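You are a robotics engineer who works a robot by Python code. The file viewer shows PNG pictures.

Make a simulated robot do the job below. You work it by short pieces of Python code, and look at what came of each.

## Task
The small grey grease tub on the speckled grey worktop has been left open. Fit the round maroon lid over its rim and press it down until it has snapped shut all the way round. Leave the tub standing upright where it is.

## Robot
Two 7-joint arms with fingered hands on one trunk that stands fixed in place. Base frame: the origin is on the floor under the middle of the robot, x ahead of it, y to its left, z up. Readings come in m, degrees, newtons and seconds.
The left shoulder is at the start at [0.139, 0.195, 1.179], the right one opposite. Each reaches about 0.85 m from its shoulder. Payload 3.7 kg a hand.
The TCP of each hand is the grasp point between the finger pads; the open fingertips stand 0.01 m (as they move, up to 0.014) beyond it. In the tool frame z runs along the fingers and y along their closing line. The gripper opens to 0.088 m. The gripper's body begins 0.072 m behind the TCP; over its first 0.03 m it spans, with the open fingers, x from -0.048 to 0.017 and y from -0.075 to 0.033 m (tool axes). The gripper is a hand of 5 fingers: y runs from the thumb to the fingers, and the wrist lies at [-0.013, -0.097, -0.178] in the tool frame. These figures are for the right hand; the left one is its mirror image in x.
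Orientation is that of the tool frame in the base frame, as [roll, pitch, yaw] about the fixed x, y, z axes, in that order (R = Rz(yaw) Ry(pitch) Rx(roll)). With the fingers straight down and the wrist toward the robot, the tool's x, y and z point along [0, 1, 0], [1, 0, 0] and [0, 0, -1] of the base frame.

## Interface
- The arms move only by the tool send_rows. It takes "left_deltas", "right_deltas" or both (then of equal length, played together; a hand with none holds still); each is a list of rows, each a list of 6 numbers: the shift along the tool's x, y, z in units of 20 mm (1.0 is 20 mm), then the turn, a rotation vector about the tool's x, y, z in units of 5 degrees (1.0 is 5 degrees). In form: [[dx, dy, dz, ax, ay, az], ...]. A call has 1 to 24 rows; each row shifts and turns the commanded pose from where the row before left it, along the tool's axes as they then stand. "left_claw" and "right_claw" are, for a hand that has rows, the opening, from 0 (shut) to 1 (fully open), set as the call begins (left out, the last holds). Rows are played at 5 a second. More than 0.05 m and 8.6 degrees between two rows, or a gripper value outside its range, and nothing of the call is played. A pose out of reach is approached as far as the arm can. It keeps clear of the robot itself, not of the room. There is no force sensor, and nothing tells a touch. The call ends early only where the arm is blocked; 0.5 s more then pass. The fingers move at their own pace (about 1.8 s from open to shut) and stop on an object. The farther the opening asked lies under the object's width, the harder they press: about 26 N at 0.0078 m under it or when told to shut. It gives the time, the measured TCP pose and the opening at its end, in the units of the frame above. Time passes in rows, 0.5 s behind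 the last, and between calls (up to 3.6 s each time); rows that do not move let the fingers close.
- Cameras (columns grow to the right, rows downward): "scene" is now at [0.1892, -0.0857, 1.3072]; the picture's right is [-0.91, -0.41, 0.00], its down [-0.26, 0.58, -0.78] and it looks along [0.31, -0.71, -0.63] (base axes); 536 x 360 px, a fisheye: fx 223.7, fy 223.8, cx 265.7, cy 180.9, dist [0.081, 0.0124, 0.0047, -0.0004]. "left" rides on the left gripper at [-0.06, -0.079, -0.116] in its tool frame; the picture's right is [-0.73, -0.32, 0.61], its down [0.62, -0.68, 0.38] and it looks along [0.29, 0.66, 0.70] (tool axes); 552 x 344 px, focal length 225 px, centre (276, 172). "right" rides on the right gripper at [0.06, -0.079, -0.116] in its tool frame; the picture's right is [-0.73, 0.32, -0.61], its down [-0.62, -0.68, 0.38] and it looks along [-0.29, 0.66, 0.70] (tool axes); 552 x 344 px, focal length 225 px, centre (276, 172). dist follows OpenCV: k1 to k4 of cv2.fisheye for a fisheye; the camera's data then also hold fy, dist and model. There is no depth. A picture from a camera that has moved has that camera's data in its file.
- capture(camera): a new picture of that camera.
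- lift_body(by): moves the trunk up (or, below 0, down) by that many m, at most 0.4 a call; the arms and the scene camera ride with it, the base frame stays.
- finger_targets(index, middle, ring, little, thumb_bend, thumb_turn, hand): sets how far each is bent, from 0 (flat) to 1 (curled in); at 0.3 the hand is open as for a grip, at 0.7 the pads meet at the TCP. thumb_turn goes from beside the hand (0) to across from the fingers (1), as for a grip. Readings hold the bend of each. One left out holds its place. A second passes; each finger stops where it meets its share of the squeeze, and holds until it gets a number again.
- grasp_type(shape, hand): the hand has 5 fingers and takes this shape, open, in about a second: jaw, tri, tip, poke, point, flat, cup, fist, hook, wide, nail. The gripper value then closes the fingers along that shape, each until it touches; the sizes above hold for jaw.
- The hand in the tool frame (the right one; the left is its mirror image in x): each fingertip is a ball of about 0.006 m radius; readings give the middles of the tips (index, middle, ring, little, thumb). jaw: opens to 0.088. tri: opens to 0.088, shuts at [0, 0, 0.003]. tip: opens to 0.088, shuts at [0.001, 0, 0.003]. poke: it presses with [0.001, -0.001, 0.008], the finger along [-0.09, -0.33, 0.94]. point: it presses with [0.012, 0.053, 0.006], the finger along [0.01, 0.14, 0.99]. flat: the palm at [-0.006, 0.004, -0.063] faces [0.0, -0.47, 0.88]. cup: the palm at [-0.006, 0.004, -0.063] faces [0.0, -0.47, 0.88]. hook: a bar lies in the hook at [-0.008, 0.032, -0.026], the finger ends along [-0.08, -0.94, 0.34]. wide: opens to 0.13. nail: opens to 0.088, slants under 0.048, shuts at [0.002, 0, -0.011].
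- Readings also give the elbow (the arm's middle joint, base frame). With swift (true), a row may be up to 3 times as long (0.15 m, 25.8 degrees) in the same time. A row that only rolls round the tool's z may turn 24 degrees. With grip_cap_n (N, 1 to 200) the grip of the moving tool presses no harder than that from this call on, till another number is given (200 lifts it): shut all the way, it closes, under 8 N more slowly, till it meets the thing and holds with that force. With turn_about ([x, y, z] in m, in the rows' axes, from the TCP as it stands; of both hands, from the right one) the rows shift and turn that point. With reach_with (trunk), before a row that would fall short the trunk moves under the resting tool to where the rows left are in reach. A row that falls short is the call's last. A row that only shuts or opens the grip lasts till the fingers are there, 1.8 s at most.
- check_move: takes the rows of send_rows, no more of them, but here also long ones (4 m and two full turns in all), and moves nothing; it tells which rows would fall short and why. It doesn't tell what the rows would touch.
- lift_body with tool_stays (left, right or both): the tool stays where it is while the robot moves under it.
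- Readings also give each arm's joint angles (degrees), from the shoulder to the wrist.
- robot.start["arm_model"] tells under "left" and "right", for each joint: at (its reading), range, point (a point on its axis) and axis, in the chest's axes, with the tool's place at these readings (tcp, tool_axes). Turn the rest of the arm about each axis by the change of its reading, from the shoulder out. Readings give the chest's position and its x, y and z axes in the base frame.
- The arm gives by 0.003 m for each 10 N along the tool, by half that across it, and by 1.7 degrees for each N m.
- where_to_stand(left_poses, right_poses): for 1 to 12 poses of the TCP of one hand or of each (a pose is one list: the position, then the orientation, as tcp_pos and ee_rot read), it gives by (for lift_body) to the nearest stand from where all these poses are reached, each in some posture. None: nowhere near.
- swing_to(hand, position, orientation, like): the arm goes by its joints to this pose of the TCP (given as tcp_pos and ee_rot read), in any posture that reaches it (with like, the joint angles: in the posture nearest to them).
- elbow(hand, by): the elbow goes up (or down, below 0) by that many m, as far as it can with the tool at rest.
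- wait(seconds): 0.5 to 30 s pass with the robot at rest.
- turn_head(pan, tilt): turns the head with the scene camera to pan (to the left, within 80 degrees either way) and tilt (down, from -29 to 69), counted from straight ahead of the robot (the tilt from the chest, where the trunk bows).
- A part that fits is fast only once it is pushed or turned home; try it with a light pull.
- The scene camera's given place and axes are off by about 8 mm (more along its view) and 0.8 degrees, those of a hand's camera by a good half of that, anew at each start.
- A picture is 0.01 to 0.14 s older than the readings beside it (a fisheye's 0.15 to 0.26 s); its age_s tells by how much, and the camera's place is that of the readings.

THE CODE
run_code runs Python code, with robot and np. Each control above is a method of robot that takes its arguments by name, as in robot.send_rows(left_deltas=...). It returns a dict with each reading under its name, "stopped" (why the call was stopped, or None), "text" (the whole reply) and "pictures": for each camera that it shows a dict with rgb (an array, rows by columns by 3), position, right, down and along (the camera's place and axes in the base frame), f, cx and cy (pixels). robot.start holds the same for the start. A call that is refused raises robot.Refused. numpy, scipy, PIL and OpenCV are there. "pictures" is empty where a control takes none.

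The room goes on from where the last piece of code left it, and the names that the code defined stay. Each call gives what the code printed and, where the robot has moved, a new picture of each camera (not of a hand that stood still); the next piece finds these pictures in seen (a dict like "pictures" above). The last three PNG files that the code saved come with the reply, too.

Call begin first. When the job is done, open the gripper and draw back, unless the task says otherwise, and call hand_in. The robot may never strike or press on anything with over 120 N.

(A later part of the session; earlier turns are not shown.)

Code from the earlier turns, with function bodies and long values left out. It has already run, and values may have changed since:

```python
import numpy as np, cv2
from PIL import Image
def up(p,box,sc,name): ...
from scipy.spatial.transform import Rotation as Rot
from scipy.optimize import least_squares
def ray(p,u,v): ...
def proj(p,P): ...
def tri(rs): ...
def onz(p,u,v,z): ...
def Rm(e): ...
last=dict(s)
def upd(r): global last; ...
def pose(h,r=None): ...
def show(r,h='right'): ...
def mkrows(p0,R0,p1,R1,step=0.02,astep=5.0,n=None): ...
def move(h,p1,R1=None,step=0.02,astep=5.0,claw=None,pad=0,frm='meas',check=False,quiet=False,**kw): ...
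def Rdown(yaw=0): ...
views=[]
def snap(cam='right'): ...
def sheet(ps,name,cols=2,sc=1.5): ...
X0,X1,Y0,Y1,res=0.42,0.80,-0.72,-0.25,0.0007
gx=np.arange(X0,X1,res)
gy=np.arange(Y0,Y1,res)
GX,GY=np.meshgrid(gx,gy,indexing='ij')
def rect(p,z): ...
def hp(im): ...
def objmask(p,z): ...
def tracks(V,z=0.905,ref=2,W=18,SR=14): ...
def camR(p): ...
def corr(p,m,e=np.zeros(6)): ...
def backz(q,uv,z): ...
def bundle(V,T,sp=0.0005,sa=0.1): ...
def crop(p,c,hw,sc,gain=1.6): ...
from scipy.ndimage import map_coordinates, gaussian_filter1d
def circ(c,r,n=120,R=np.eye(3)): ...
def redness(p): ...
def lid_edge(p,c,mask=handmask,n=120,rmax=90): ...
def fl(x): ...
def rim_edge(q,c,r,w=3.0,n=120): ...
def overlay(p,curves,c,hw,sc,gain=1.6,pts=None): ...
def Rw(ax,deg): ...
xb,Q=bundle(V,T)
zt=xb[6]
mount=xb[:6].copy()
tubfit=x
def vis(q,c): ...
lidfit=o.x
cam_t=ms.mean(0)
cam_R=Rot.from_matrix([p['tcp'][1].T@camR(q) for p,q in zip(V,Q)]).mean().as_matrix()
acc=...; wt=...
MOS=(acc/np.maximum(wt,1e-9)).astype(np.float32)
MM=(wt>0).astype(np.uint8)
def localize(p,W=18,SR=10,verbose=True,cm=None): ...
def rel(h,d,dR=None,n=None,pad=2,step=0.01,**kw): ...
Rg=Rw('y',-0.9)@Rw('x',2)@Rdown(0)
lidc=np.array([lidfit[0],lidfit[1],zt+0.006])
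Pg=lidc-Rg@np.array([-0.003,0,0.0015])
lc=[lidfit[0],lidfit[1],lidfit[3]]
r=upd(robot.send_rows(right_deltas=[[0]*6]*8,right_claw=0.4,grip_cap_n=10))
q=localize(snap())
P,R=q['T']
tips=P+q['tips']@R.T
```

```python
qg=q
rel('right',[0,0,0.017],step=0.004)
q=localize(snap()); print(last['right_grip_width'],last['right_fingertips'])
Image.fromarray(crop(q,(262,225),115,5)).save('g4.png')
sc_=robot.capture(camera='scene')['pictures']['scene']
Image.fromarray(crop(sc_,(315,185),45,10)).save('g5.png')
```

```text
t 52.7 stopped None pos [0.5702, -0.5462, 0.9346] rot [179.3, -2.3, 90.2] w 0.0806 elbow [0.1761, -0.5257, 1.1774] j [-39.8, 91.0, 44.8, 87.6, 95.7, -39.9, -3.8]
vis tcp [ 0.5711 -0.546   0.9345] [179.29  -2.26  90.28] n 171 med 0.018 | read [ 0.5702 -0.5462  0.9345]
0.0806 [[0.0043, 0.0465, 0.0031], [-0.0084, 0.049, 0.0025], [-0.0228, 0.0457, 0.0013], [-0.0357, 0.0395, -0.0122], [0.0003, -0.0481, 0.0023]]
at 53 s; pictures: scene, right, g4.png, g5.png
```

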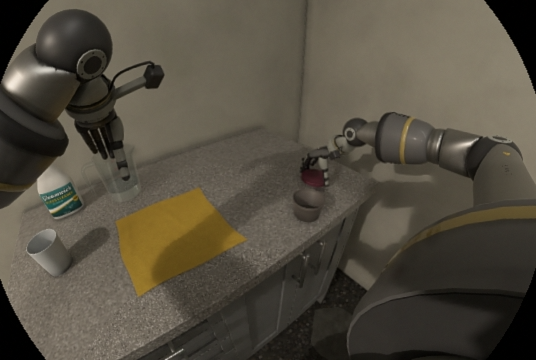

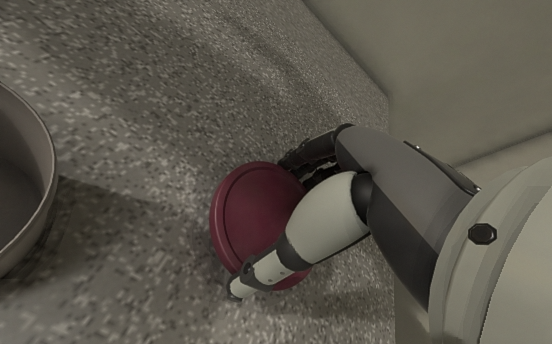

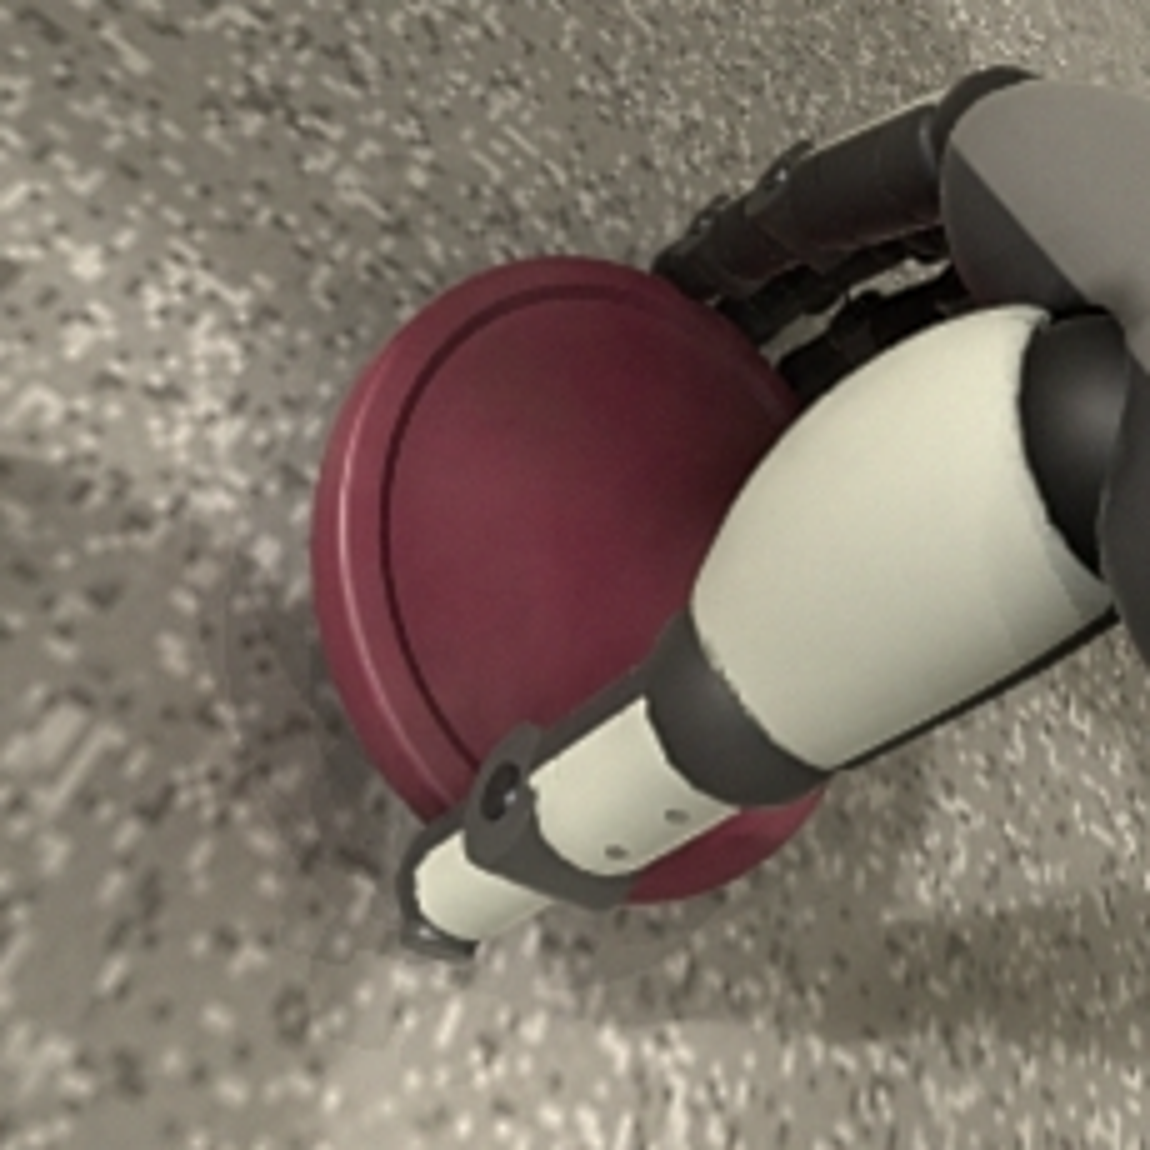

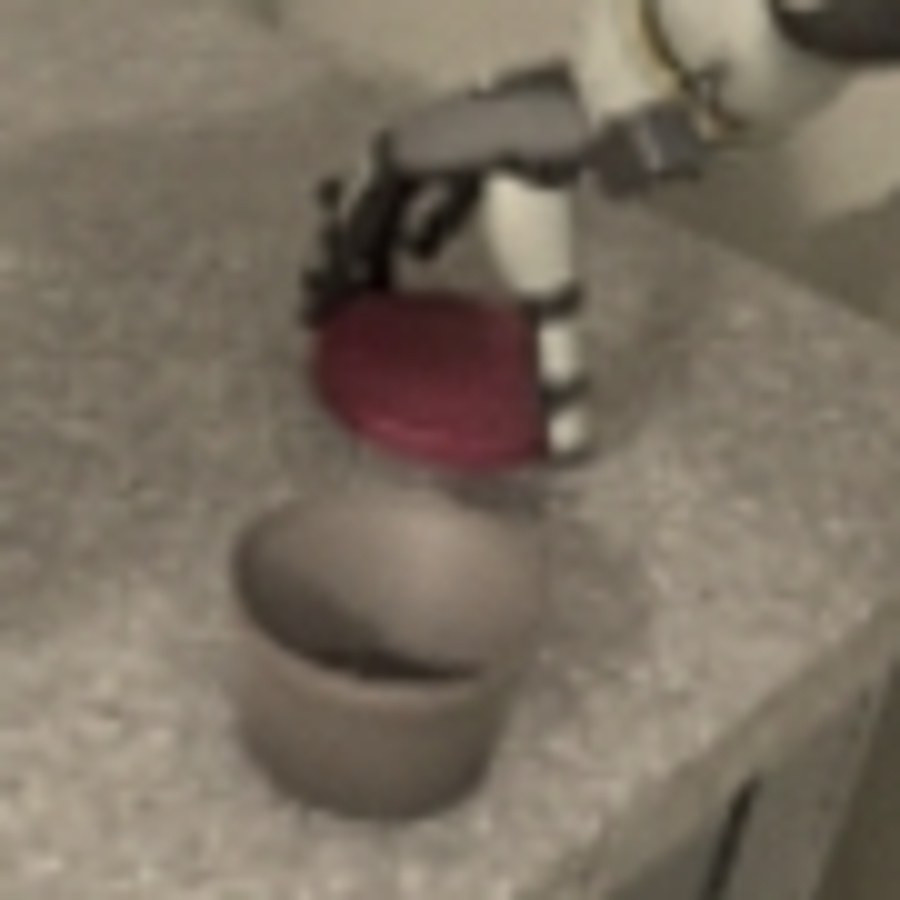

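```python
qh=q
near=[localize(p,verbose=False) for p in views[-5:-2]]
def backp(q,uv,c,n):
    d=((uv[:,0]-q['cx'])/q['f'])[:,None]*q['right']+((uv[:,1]-q['cy'])/q['f'])[:,None]*q['down']+q['along']
    return q['position']+d*(((c-q['position'])@n)/(d@n))[:,None]
def Rt(a,b): return Rot.from_rotvec([a,b,0]).as_matrix()
def normals(q,c,r,R,n):
    a=proj(q,circ(c,r,n,R)); b=proj(q,circ(c,r+0.001,n,R))
    tn=np.roll(a,-1,0)-np.roll(a,1,0); nr=np.stack([tn[:,1],-tn[:,0]],1); nr/=np.linalg.norm(nr,axis=1)[:,None]
    return a,nr*np.sign(((b-a)*nr).sum(1))[:,None]
def sil_pts(q,c,R,w=6,n=150):
    # c: middle of the lid's underside plane
    im=q['rgb'].astype(float); red=im[...,0]-im[...,1]; lum=im.mean(2)
    a,nr=normals(q,c+R[:,2]*0.004,0.0438,R,n); t=np.arange(-w-5,w+5,0.1); out=[]
    for p0,n0 in zip(a,nr):
        co=[p0[1]+t*n0[1],p0[0]+t*n0[0]]
        g=map_coordinates(red,co,order=1); l=map_coordinates(lum,co,order=1)
        if g[:20].mean()<12 or g[-20:].mean()>10: continue
        i=np.where(g>11)[0].max()
        if i<30 or i>len(t)-26: continue
        hi=g[i-30:i-15].mean(); lo=g[i+12:i+25].mean(); j=i+12
        while j>i-30 and g[j]<(hi+lo)/2: j-=1
        out.append(list(p0+t[j]*n0)+[l[i+12:i+25].mean()])
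    return np.array(out)
def ring_pts(q,c,R,r=0.0375,h=0.007,w=4,n=150):
    im=q['rgb'].astype(float); red=im[...,0]-im[...,1]; g=im[...,0]
    a,nr=normals(q,c+R[:,2]*h,r,R,n); t=np.arange(-w,w+.01,0.1); out=[]
    for p0,n0 in zip(a,nr):
        co=[p0[1]+t*n0[1],p0[0]+t*n0[0]]
        pr=map_coordinates(g,co,order=3); i=pr.argmin()
        if map_coordinates(red,co,order=1).min()<12 or i<15 or i>len(t)-16: continue
        if min(pr[i-15],pr[i+15])<pr[i]*1.15: continue
        out.append(p0+t[i]*n0)
    return np.array(out)
def sil_res(q,e,c,R,r,h):
    n=R[:,2]
    return np.min([np.linalg.norm(backp(q,e[:,:2],c+n*z,n)-(c+n*z),axis=1) for z in np.linspace(0,h,8)],0)-r
def ring_res(q,e,c,R,r,h):
    n=R[:,2]; return np.linalg.norm(backp(q,e,c+n*h,n)-(c+n*h),axis=1)-r
c0=np.array([lidfit[0],lidfit[1],zt]); I=np.eye(3)
qs=near+[Q[2],Q[3],Q[5],Q[11],Q[10],Q[9]]
SP=[sil_pts(q,c0,I) for q in qs]; RP=[ring_pts(q,c0,I) for q in qs]
def clean(e):
    # drop points where the thumb hides the lid
    keep=[thumbmask[int(v),int(u)]==0 for u,v in e[:,:2]]; return e[keep]
thumbmask=np.zeros((344,552),np.uint8)
cv2.fillPoly(thumbmask,[np.array([(300,190),(360,160),(380,240),(300,282),(268,305),(240,330),(212,320),(224,275),(244,252),(272,236),(282,215)])],1)
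SP=[clean(e) for e in SP]; RP=[clean(e) if len(e) else e for e in RP]
def f(x):
    c=np.array([x[0],x[1],zt])
    return 1000*np.concatenate([sil_res(q,e,c,I,x[2],x[3]) for q,e in zip(qs,SP)]+[ring_res(q,e,c,I,x[4],x[5]) for q,e in zip(qs,RP) if len(e)])
o=least_squares(f,[c0[0],c0[1],0.0438,0.008,0.0375,0.007],loss='cauchy',f_scale=0.2,x_scale=0.001); LM=o.x; print(LM,np.median(abs(o.fun)),[len(e) for e in RP])
def fit_lid(q,c,ab=(0,0),mask=True,name=None):
    x=np.array(list(c)+list(ab),float)
    for it,(w1,w2) in enumerate(((7,6),(5,4),(4,3))):
        sp=sil_pts(q,x[:3],Rt(*x[3:]),w1); rp=ring_pts(q,x[:3],Rt(*x[3:]),LM[4],LM[5],w2)
        if mask: sp=clean(sp); rp=clean(rp)
        g=lambda x:1000*np.concatenate([sil_res(q,sp,x[:3],Rt(*x[3:]),LM[2],LM[3]),ring_res(q,rp,x[:3],Rt(*x[3:]),LM[4],LM[5])])
        o=least_squares(g,x,loss='cauchy',f_scale=0.2,x_scale=[.001]*3+[.02]*2); x=o.x
    sd=np.sqrt(np.diag(np.linalg.inv(o.jac.T@o.jac)))*0.2
    print('lid',x[:3].round(4),'tilt',np.degrees(x[3:]).round(2),'n',len(sp),len(rp),'med',np.median(abs(o.fun)).round(3),'sd',(sd[:3]*1000).round(2),np.degrees(sd[3:]).round(2))
    if name:
        R=Rt(*x[3:]); Image.fromarray(overlay(q,[(circ(x[:3],LM[2],90,R),(0,255,255)),(circ(x[:3]+R[:,2]*LM[3],LM[2],90,R),(0,255,0))],proj(q,x[:3])[0],85,6,pts=np.vstack([sp[:,:2],rp]))).save(name)
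    return x
for q in near: fit_lid(q,c0)
xg=fit_lid(qg,c0+[0,-0.002,0.002])
xh=fit_lid(qh,xg[:3]+[0,0,0.0153],xg[3:],name='h1.png')
P,R=qh['T']; print('in hand',R.T@(xh[:3]-P),R.T@Rt(*xh[3:])[:,2])
```

```text
[ 0.57147101 -0.54956798  0.04375188  0.00790678  0.03810382  0.00770587] 0.15638129269788387 [48, 40, 42, 64, 72, 66, 69, 70, 75]
lid [ 0.5709 -0.5494  0.9114] tilt [0.11 0.51] n 84 46 med 0.069 sd [0.23 0.07 0.4 ] [0.2  0.27]
lid [ 0.5715 -0.5495  0.9102] tilt [0.27 0.1 ] n 78 40 med 0.094 sd [0.35 0.08 0.52] [0.24 0.31]
lid [ 0.5711 -0.5506  0.911 ] tilt [-0.16  0.2 ] n 76 41 med 0.109 sd [0.41 0.09 0.61] [0.29 0.35]
lid [ 0.5734 -0.5514  0.9104] tilt [ 0.44 -0.35] n 77 39 med 0.092 sd [0.34 0.08 0.52] [0.28 0.32]
lid [ 0.5708 -0.5506  0.9278] tilt [1.63 0.05] n 76 41 med 0.066 sd [0.37 0.08 0.55] [0.26 0.32]
in hand [-0.00480208 -0.00043334  0.00650867] [ 0.01094464  0.0131387  -0.99985378]
at 53 s; pictures: h1.png
```

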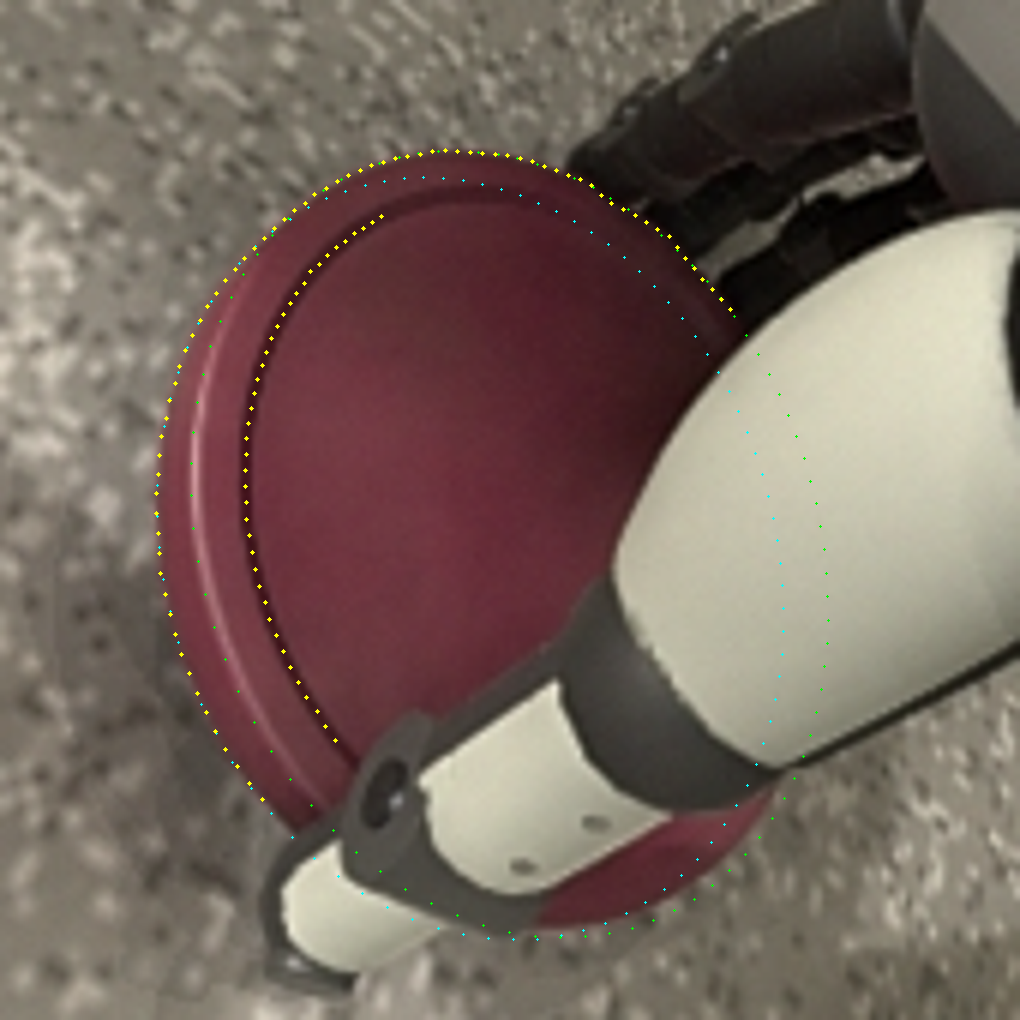

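```python
thumb_open=thumbmask.copy()
thumbmask=np.zeros((344,552),np.uint8)
cv2.fillPoly(thumbmask,[np.array([(300,190),(360,160),(380,240),(318,262),(298,274),(280,280),(272,292),(240,310),(220,300),(226,275),(244,252),(272,236),(282,215)])],1)
def sil_pts(q,c,R,w=6,n=150):
    im=q['rgb'].astype(float); red=im[...,0]-im[...,1]; lum=im.mean(2)
    a,nr=normals(q,c+R[:,2]*0.004,0.0438,R,n); t=np.arange(-w-5,w+5,0.1); out=[]
    for p0,n0 in zip(a,nr):
        co=[p0[1]+t*n0[1],p0[0]+t*n0[0]]
        g=map_coordinates(red,co,order=1); l=map_coordinates(lum,co,order=1)
        if g.max()<14 or g[-20:].mean()>10: continue
        i=np.where(g>11)[0].max()
        if i<40 or i>len(t)-26 or g[i-40:i-15].min()<12: continue
        hi=g[i-30:i-15].mean(); lo=g[i+12:i+25].mean(); j=i+12
        while j>i-30 and g[j]<(hi+lo)/2: j-=1
        out.append(list(p0+t[j]*n0)+[l[i+12:i+25].mean()])
    return np.array(out)
xg=fit_lid(qg,xg[:3],xg[3:])
xh=fit_lid(qh,xh[:3],xh[3:],name='h2.png')
P,R=qh['T']; print('in hand',R.T@(xh[:3]-P),R.T@Rt(*xh[3:])[:,2])
```

```text
lid [ 0.5729 -0.5513  0.9112] tilt [0.32 0.02] n 98 39 med 0.099 sd [0.09 0.06 0.11] [0.2  0.13]
lid [ 0.5721 -0.5508  0.9258] tilt [ 2.12 -1.04] n 95 39 med 0.116 sd [0.08 0.06 0.12] [0.2  0.14]
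in hand [-0.0051158   0.00086912  0.00849397] [ 0.00253622 -0.00587979 -0.9999795 ]
at 53 s; pictures: h2.png
```

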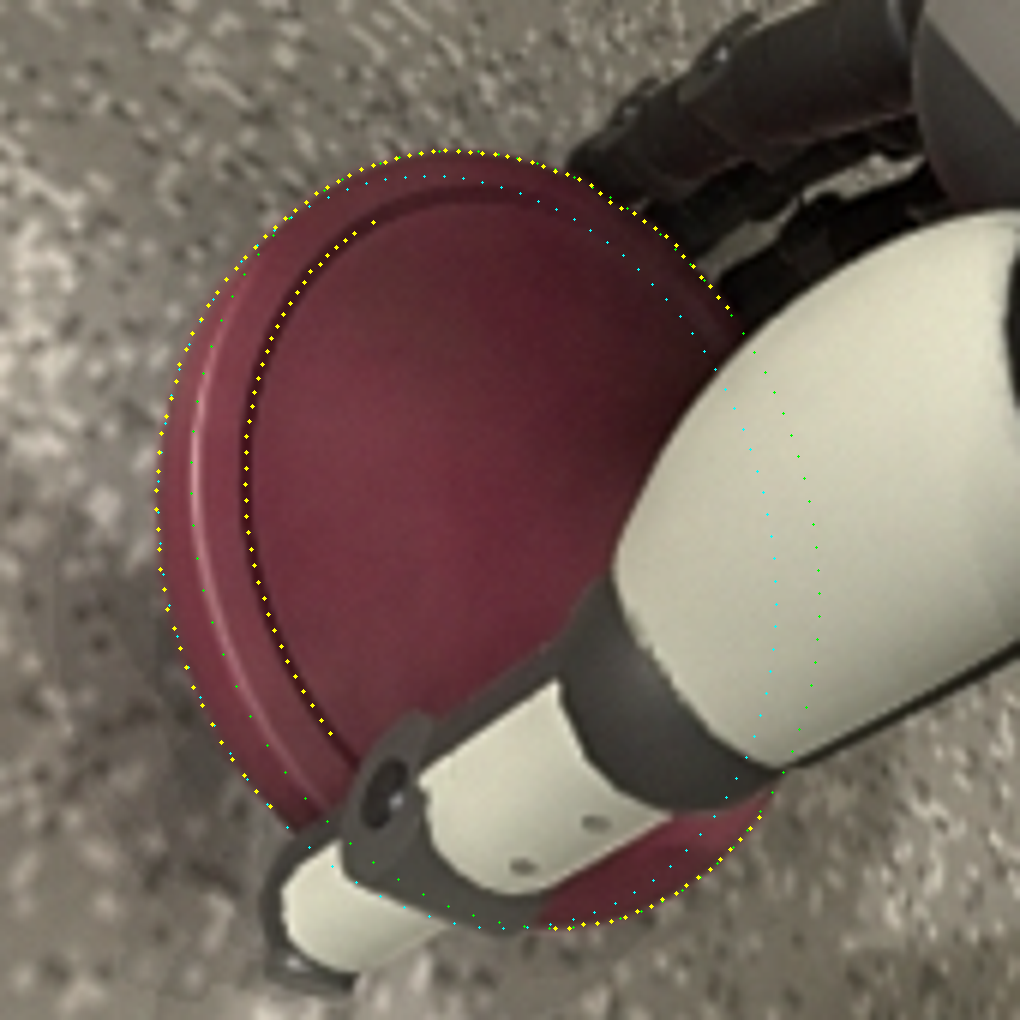

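```python
lid_t=R.T@(xh[:3]-P); lid_n=R.T@Rt(*xh[3:])[:,2]
def level(R,n_t):
    n=R@n_t; ax=np.cross(n,[0,0,1.]); return Rot.from_rotvec(ax).as_matrix()@R
Rl=level(Rdown(0),lid_n)
tubc=np.array([tubfit[0],tubfit[1],tubfit[3]])
Pt=tubc-Rl@lid_t; print(Pt)
move('right',[P[0],P[1],1.005],Rl,step=0.01,pad=1)
move('right',Pt+[0,0,0.03],Rl,step=0.012,pad=3)
q=localize(snap()); P,R=q['T']; print(last['right_grip_width'])
n=R@lid_n
x1=fit_lid(q,P+R@lid_t,(-n[1],n[0]),name='h3.png')
print('in hand',R.T@(x1[:3]-P),R.T@Rt(*x1[3:])[:,2],'to rim',x1[:3]-tubc)
Image.fromarray(overlay(q,[(circ(tubc,tubfit[2],90),(0,255,0)),(circ([tubc[0],tubc[1],zt],0.034,90),(0,255,255))],(245,235),100,5)).save('h4.png')
```

```text
[ 0.49021038 -0.41951963  0.97113203]
t 55.2 stopped None pos [0.572, -0.5462, 1.0061] rot [-179.7, -0.1, 90.3] w 0.0806 elbow [0.1684, -0.5284, 1.1787] j [-31.8, 90.0, 49.9, 89.7, 90.5, -53.9, -0.7]
t 58.6 stopped None pos [0.4912, -0.419, 0.9996] rot [-179.9, 0.0, 89.6] w 0.0837 elbow [0.1025, -0.5245, 1.1321] j [-34.2, 75.9, 56.8, 125.0, 70.1, -65.0, 25.8]
vis tcp [ 0.4913 -0.4194  0.9988] [-179.89   -0.02   89.73] n 248 med 0.016 | read [ 0.4911 -0.419   0.9996]
0.0808
lid [ 0.4921 -0.4249  0.9902] tilt [-1.17 -0.27] n 95 43 med 0.131 sd [0.09 0.06 0.12] [0.24 0.14]
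in hand [-0.00557013  0.00081877  0.00855754] [ 0.02064636 -0.00677335 -0.9997639 ] to rim [ 0.00103305 -0.00032378  0.02761806]
at 59 s; pictures: scene, right, h3.png, h4.png
```

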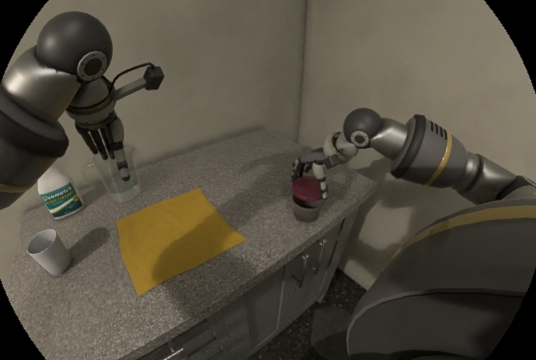

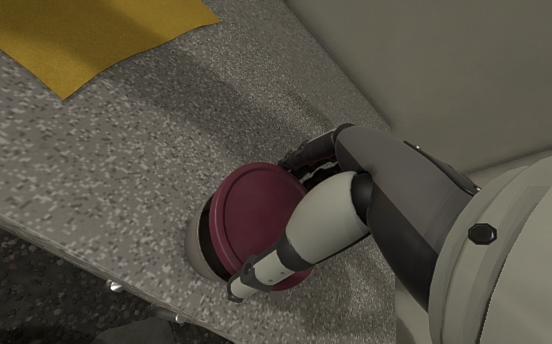

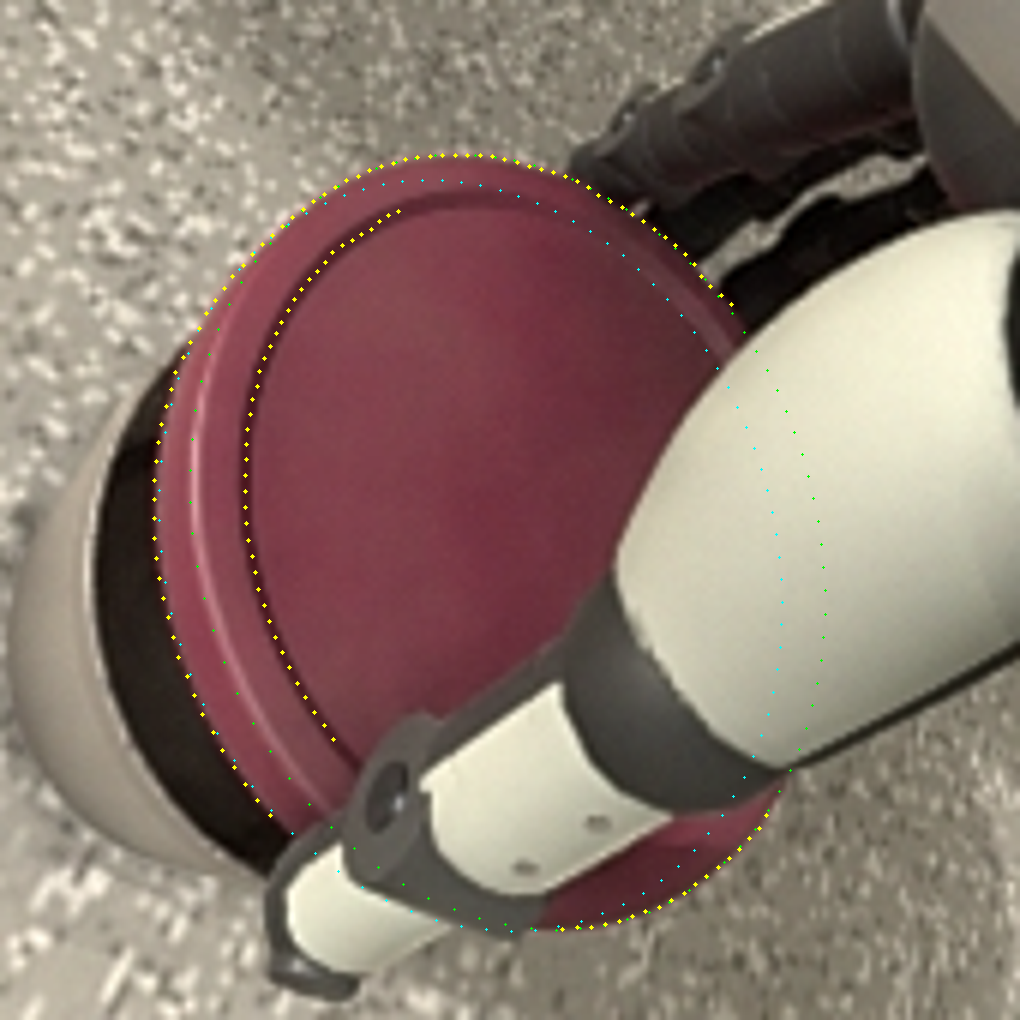

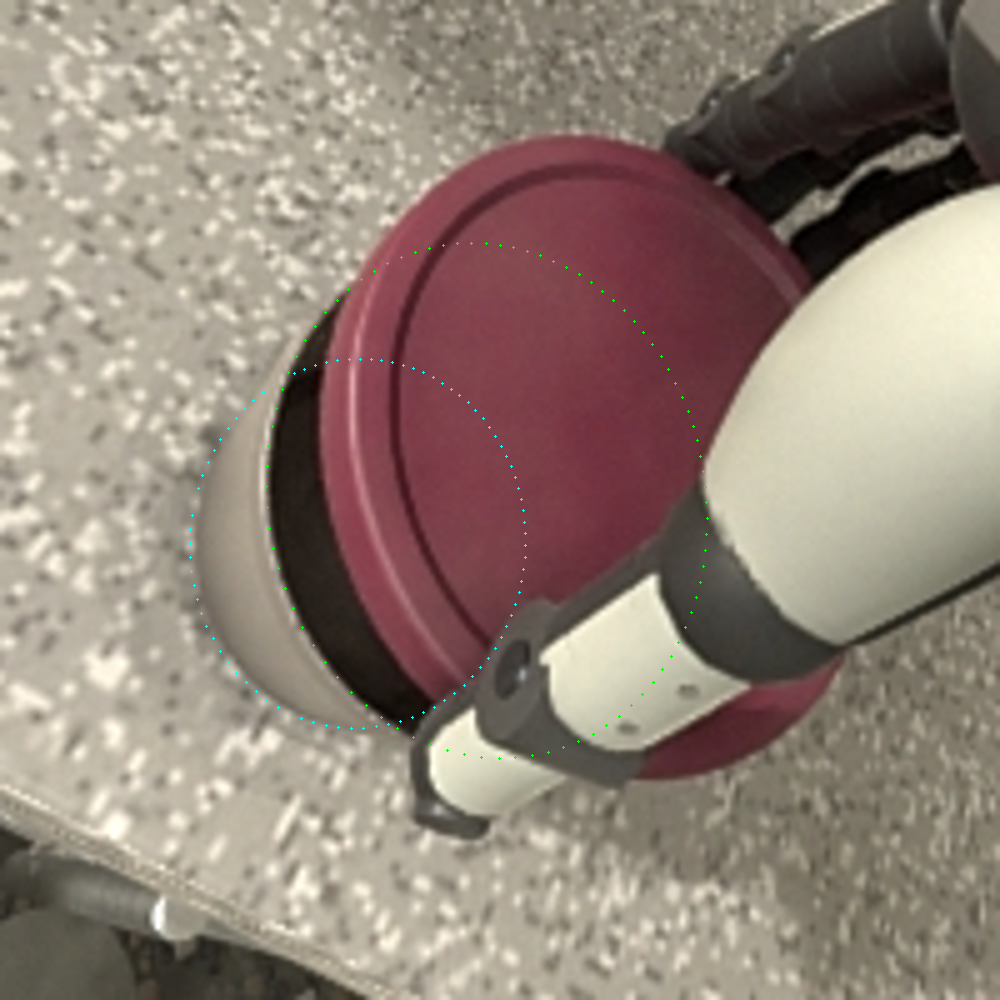

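```python
def look(name=None):
    global q,x1,lid_t,lid_n
    q=localize(snap()); P,R=q['T']; n=R@lid_n
    x1=fit_lid(q,P+R@lid_t,(-n[1],n[0]),name=name)
    lid_t=R.T@(x1[:3]-P); lid_n=R.T@Rt(*x1[3:])[:,2]
    print('in hand',lid_t.round(4),lid_n.round(3),'to rim mm',((x1[:3]-tubc)*1000).round(2),'w',last['right_grip_width'])
lid_t=R.T@(x1[:3]-P); lid_n=R.T@Rt(*x1[3:])[:,2]
rel('right',tubc+[0,0,0.005]-x1[:3],dR=Rw('x',0.8)@Rw('y',0.3),step=0.004,pad=3)
look('h5.png')
```

```text
t 61.0 stopped None pos [0.4886, -0.4175, 0.9758] rot [-179.5, -0.4, 89.8] w 0.0808 elbow [0.1011, -0.5236, 1.1285] j [-35.2, 75.2, 53.7, 125.0, 67.9, -62.0, 26.2]
vis tcp [ 0.4887 -0.4186  0.9761] [-179.52   -0.4    89.75] n 241 med 0.017 | read [ 0.4887 -0.4174  0.9759]
lid [ 0.4894 -0.4241  0.9674] tilt [-0.93  0.02] n 95 44 med 0.131 sd [0.09 0.07 0.12] [0.25 0.16]
in hand [-0.0056  0.0008  0.0086] [ 0.023 -0.008 -1.   ] to rim mm [-1.61  0.5   4.8 ] w 0.0808
at 62 s; pictures: scene, right, h5.png
```

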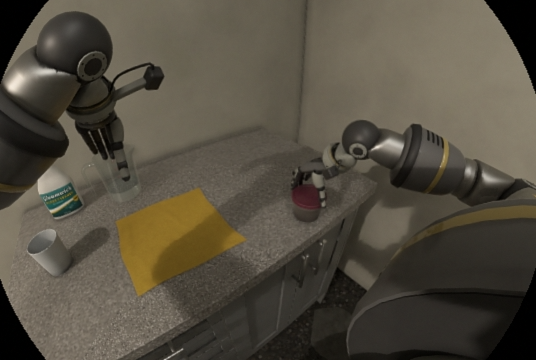

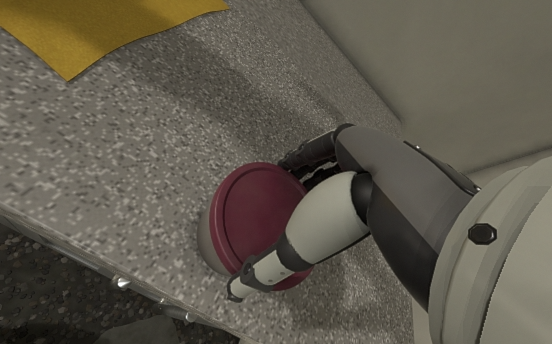

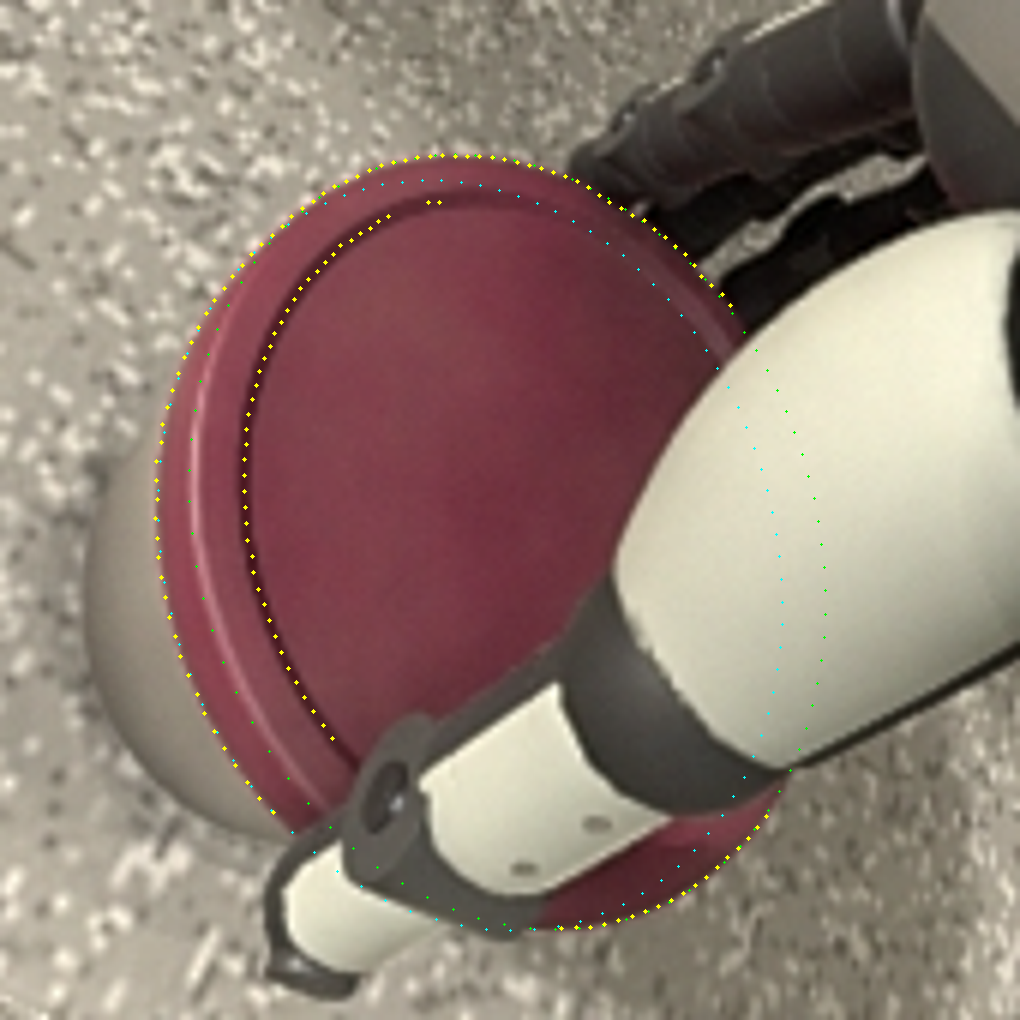

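```python
rel('right',[0.0012,-0.0004,-0.002],dR=Rw('x',0.5),pad=3); look()
for i in range(3):
    e=tubc-x1[:3]
    if np.hypot(e[0],e[1])<0.0005: break
    rel('right',[e[0]*0.8,e[1]*0.8,0],pad=3); look()
```

```text
t 62.4 stopped None pos [0.49, -0.4193, 0.9736] rot [-179.4, -1.0, 89.8] w 0.0808 elbow [0.1011, -0.5236, 1.1285] j [-35.1, 75.2, 53.4, 124.4, 68.6, -61.3, 25.8]
vis tcp [ 0.4894 -0.419   0.974 ] [-179.45   -1.1    89.75] n 238 med 0.015 | read [ 0.4899 -0.4193  0.9736]
lid [ 0.4902 -0.4245  0.9652] tilt [-0.35  0.18] n 95 44 med 0.109 sd [0.09 0.06 0.12] [0.23 0.13]
in hand [-0.0056  0.0009  0.0087] [ 0.025 -0.006 -1.   ] to rim mm [-0.82  0.15  2.59] w 0.0808
t 63.8 stopped None pos [0.4916, -0.4186, 0.9748] rot [-179.4, -1.0, 89.8] w 0.0808 elbow [0.1026, -0.5238, 1.1299] j [-35.1, 75.5, 53.2, 124.2, 68.6, -61.2, 26.0]
vis tcp [ 0.4908 -0.4189  0.974 ] [-179.46   -1.1    89.75] n 237 med 0.015 | read [ 0.4915 -0.4187  0.9748]
lid [ 0.4915 -0.4243  0.9653] tilt [-0.18  0.11] n 95 44 med 0.121 sd [0.09 0.06 0.12] [0.24 0.15]
in hand [-0.0055  0.0008  0.0086] [ 0.022 -0.008 -1.   ] to rim mm [0.5  0.29 2.7 ] w 0.0808
t 65.3 stopped None pos [0.4901, -0.4188, 0.9743] rot [-179.4, -1.0, 89.8] w 0.0841 elbow [0.0991, -0.5234, 1.1282] j [-35.1, 75.3, 53.3, 124.2, 68.7, -61.2, 25.7]
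vis tcp [ 0.4901 -0.4197  0.974 ] [-179.46   -1.1    89.74] n 239 med 0.015 | read [ 0.4901 -0.4188  0.9743]
lid [ 0.4908 -0.4253  0.9652] tilt [-1.45  0.26] n 97 44 med 0.107 sd [0.08 0.06 0.11] [0.23 0.15]
in hand [-0.0057  0.0007  0.0087] [ 0.044 -0.005 -0.999] to rim mm [-0.26 -0.66  2.57] w 0.0841
t 66.7 stopped None pos [0.491, -0.4197, 0.9753] rot [-179.4, -1.0, 89.8] w 0.0842 elbow [0.1013, -0.5242, 1.1269] j [-35.1, 75.5, 53.2, 124.2, 68.6, -61.2, 26.0]
vis tcp [ 0.4908 -0.419   0.974 ] [-179.46   -1.1    89.75] n 237 med 0.016 | read [ 0.4909 -0.4198  0.9753]
lid [ 0.4914 -0.4244  0.9651] tilt [-1.21  0.44] n 96 43 med 0.115 sd [0.08 0.06 0.11] [0.22 0.14]
in hand [-0.0056  0.0007  0.0088] [ 0.04  -0.002 -0.999] to rim mm [0.34 0.26 2.51] w 0.0848
at 67 s; pictures: scene, right
```

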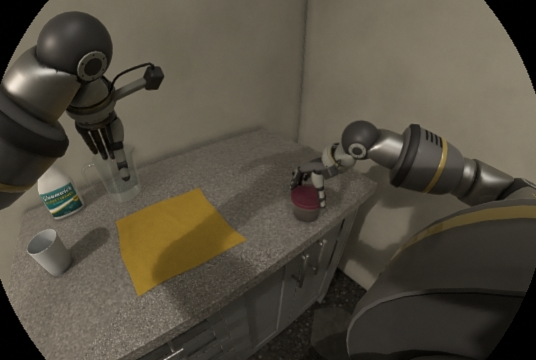

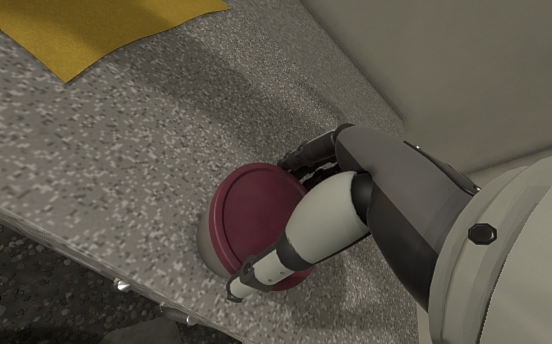

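```python
rel('right',[-0.0002,-0.0002,-0.0035],dR=Rw('x',0.6),step=0.002,pad=3); look()
e=tubc-x1[:3]
rel('right',[e[0]*0.5,e[1]*0.5,-0.003],step=0.001,pad=3); look('h6.png')
print(last['right_fingertips'])
```

```text
t 68.3 stopped None pos [0.4895, -0.4191, 0.9711] rot [-179.4, -1.8, 89.7] w 0.0848 elbow [0.0997, -0.5248, 1.1296] j [-35.1, 75.1, 52.7, 123.8, 69.0, -60.4, 25.5]
vis tcp [ 0.4902 -0.4194  0.9704] [-179.41   -1.8    89.76] n 232 med 0.016 | read [ 0.4896 -0.419   0.9712]
lid [ 0.4907 -0.4247  0.9614] tilt [-0.53  0.48] n 96 43 med 0.114 sd [0.08 0.06 0.12] [0.23 0.15]
in hand [-0.0056  0.0007  0.0088] [ 0.041 -0.002 -0.999] to rim mm [-0.28 -0.06 -1.21] w 0.0848
t 70.3 stopped None pos [0.4912, -0.4191, 0.9675] rot [-179.4, -1.8, 89.7] w 0.0848 elbow [0.0996, -0.5234, 1.1298] j [-35.3, 75.1, 52.2, 123.8, 68.6, -59.9, 25.6]
vis tcp [ 0.4903 -0.4194  0.9671] [-179.41   -1.8    89.76] n 230 med 0.017 | read [ 0.4912 -0.4191  0.9675]
lid [ 0.4908 -0.4247  0.9582] tilt [-0.62  0.38] n 97 44 med 0.122 sd [0.08 0.06 0.12] [0.21 0.14]
in hand [-0.0056  0.0007  0.0087] [ 0.042 -0.004 -0.999] to rim mm [-0.22 -0.06 -4.46] w 0.0848
[[0.0043, 0.0465, 0.0031], [-0.0092, 0.0482, 0.0034], [-0.0228, 0.0457, 0.0013], [-0.0357, 0.0395, -0.0122], [-0.0002, -0.049, 0.0023]]
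at 71 s; pictures: scene, right, h6.png
```

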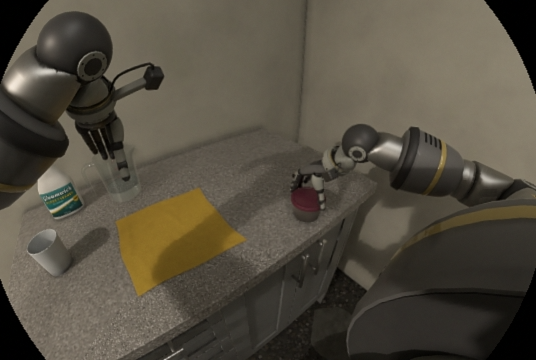

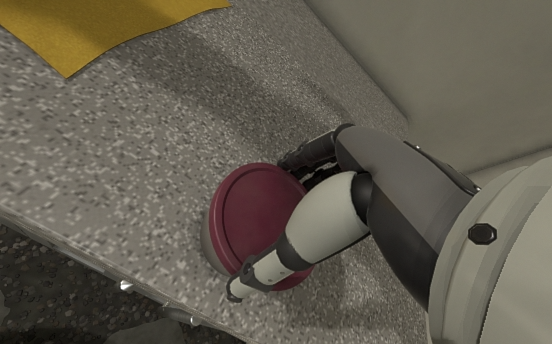

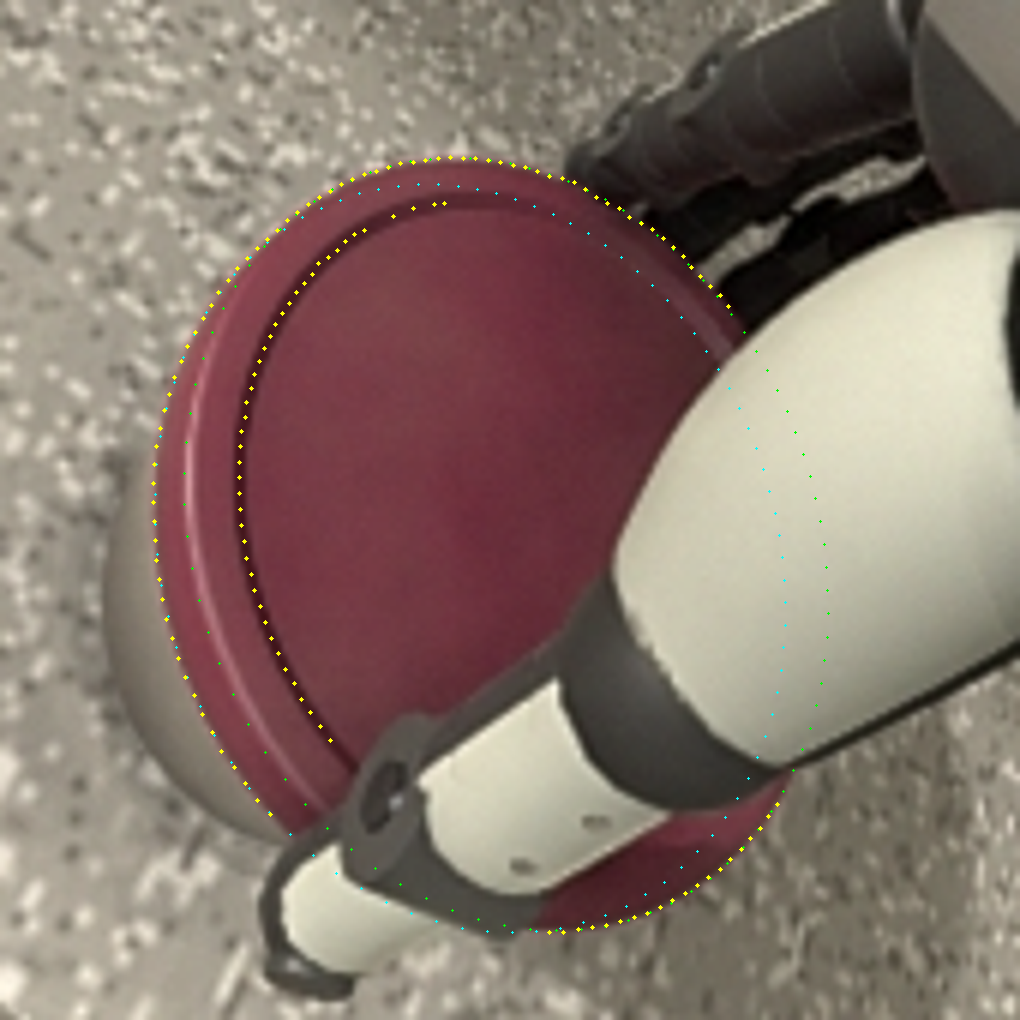

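```python
for i in range(2):
    rel('right',[0,0,-0.0015],step=0.001,pad=3); look()
print(last['right_fingertips'])
```

```text
t 72.0 stopped None pos [0.4915, -0.4194, 0.9661] rot [-179.5, -1.8, 89.7] w 0.0853 elbow [0.0996, -0.5234, 1.1298] j [-35.3, 75.1, 52.0, 123.8, 68.5, -59.7, 25.7]
vis tcp [ 0.4904 -0.4193  0.9661] [-179.49   -1.81   89.76] n 229 med 0.015 | read [ 0.4915 -0.4194  0.966 ]
lid [ 0.4905 -0.4249  0.9572] tilt [0.69 0.3 ] n 96 42 med 0.136 sd [0.1  0.07 0.13] [0.24 0.16]
in hand [-0.0059  0.0002  0.0088] [ 0.02  -0.004 -1.   ] to rim mm [-0.57 -0.27 -5.42] w 0.0847
t 73.6 stopped None pos [0.4917, -0.4194, 0.9662] rot [-179.5, -1.8, 89.7] w 0.081 elbow [0.1005, -0.5219, 1.1322] j [-35.3, 75.2, 51.9, 123.6, 68.4, -59.4, 25.6]
vis tcp [ 0.4908 -0.4195  0.9657] [-179.57   -1.78   89.78] n 226 med 0.016 | read [ 0.4916 -0.4193  0.9662]
lid [ 0.4907 -0.4247  0.9571] tilt [0.75 0.25] n 96 43 med 0.106 sd [0.08 0.06 0.12] [0.22 0.13]
in hand [-0.0055 -0.      0.0084] [ 0.018 -0.003 -1.   ] to rim mm [-0.36 -0.09 -5.47] w 0.081
[[0.0054, 0.0472, 0.0026], [-0.0092, 0.0482, 0.0034], [-0.0231, 0.0447, 0.0007], [-0.0357, 0.0395, -0.0122], [0.0002, -0.0482, 0.0026]]
at 74 s; pictures: scene, right
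```

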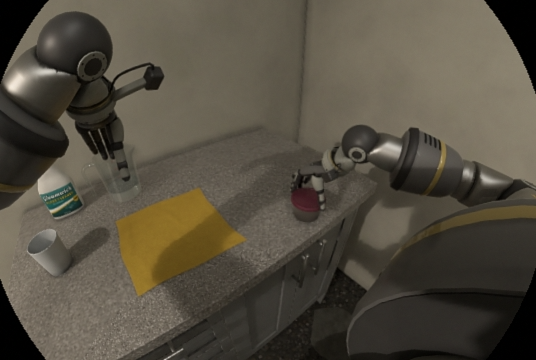

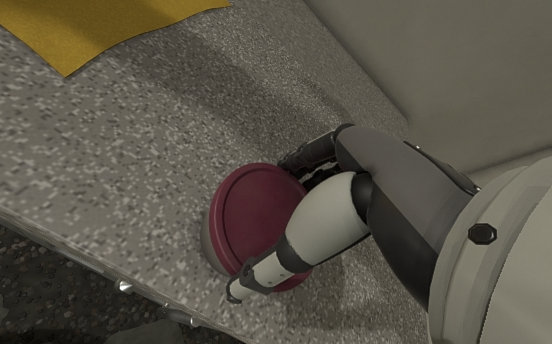

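```python
rel('right',[0,0,0.001],pad=5,right_claw=0.85)
print(last['right_fingertips'])
rel('right',[0,0,0.04],step=0.008,pad=1)
move('right',[0.455,-0.445,1.005],Rdown(0),pad=3)
thumb_closed=thumbmask.copy(); thumbmask=thumb_open
q=localize(snap()); xa=fit_lid(q,tubc+[0,0,-0.0055],name='r1.png'); print((xa[:3]-tubc)*1000); pre=[q]
```

```text
t 76.9 stopped None pos [0.4915, -0.4193, 0.9663] rot [-179.4, -1.8, 89.8] w 0.1115 elbow [0.1015, -0.5248, 1.129] j [-35.3, 75.2, 51.9, 123.6, 68.5, -59.6, 25.7]
[[0.0052, 0.0605, -0.0047], [-0.0086, 0.0612, -0.0039], [-0.0235, 0.0608, -0.0059], [-0.0361, 0.0584, -0.0236], [-0.0012, -0.0605, -0.0049]]
t 78.3 stopped None pos [0.491, -0.4187, 1.0054] rot [-179.4, -1.8, 89.8] w 0.1115 elbow [0.1036, -0.5227, 1.1295] j [-32.1, 75.7, 56.6, 124.1, 73.0, -66.3, 24.6]
t 79.6 stopped None pos [0.4527, -0.4447, 1.0064] rot [180.0, -0.1, 90.4] w 0.1115 elbow [0.0618, -0.5118, 1.1059] j [-34.1, 66.9, 62.8, 126.5, 73.8, -70.1, 16.3]
vis tcp [ 0.4533 -0.4447  1.0063] [-179.97   -0.11   90.22] n 266 med 0.015 | read [ 0.4529 -0.4446  1.0064]
lid [ 0.4901 -0.4249  0.9569] tilt [0.13 0.  ] n 150 66 med 0.113 sd [0.09 0.04 0.13] [0.12 0.1 ]
[-0.95950052 -0.28801323 -5.68422747]
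at 80 s; pictures: scene, right, r1.png
```

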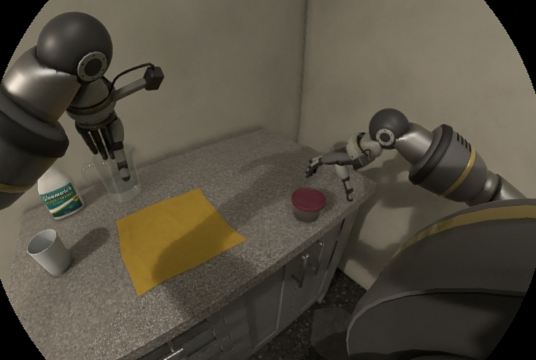

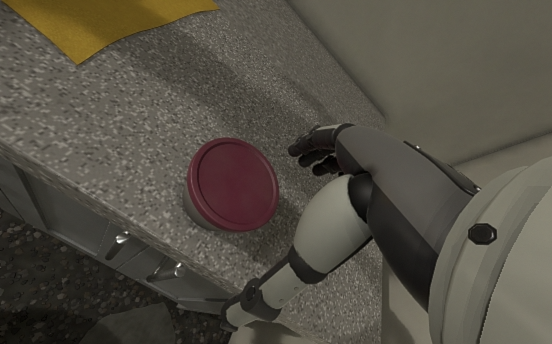

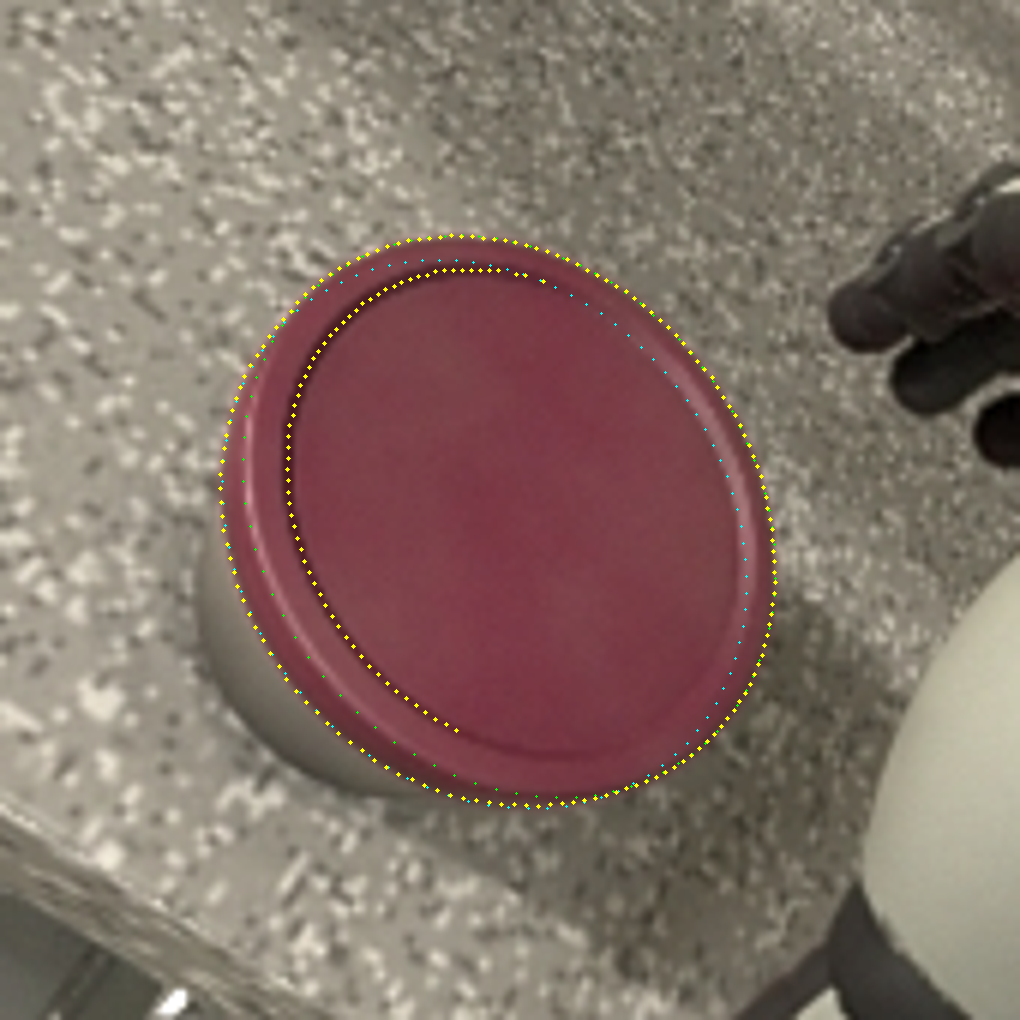

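```python
move('right',[0.43,-0.45,0.995],Rw('y',-20)@Rdown(0),pad=3)
q=localize(snap()); xa2=fit_lid(q,xa[:3],name='r2.png'); print((xa2[:3]-tubc)*1000); pre.append(q)
move('right',[0.48,-0.425,1.01],Rdown(0),pad=1)
r=upd(robot.grasp_type(shape='poke',hand='right')); print(r['right_grip_width'],r['right_bend'],r['right_fingertips'])
r=upd(robot.wait(seconds=1)); print(r['right_grip_width'],r['right_bend'],r['right_fingertips'])
```

```text
t 82.3 stopped None pos [0.4312, -0.4505, 0.9971] rot [160.0, 0.3, 89.8] w 0.1115 elbow [-0.0151, -0.4562, 1.0422] j [-35.1, 47.1, 63.8, 134.5, 68.5, -51.7, 5.9]
vis tcp [ 0.4319 -0.4506  0.9956] [160.09   0.25  89.75] n 242 med 0.024 | read [ 0.431  -0.4505  0.9973]
lid [ 0.4904 -0.4249  0.9568] tilt [-0.09 -0.59] n 150 36 med 0.112 sd [0.14 0.04 0.1 ] [0.06 0.06]
[-0.64943519 -0.26398597 -5.84430432]
t 84.4 stopped None pos [0.4809, -0.426, 1.0073] rot [179.8, -0.3, 89.6] w 0.1115 elbow [0.0965, -0.5217, 1.1177] j [-33.3, 72.8, 60.7, 126.3, 72.4, -68.2, 23.0]
0.0 [0.65, 0.89, 0.92, 0.91, 1.0, 0.94] [[0.0004, 0.0074, 0.0043], [-0.0085, -0.0026, -0.036], [-0.0208, -0.0054, -0.0424], [-0.0332, -0.0069, -0.046], [0.0083, 0.0008, -0.0324]]
0.0 [0.71, 0.93, 0.95, 0.96, 1.0, 1.0] [[0.0017, 0.0009, 0.0028], [-0.0067, -0.0024, -0.0403], [-0.0211, -0.0062, -0.0467], [-0.0307, -0.007, -0.0522], [0.0047, -0.0024, -0.0345]]
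at 87 s; pictures: scene, right, r2.png
```

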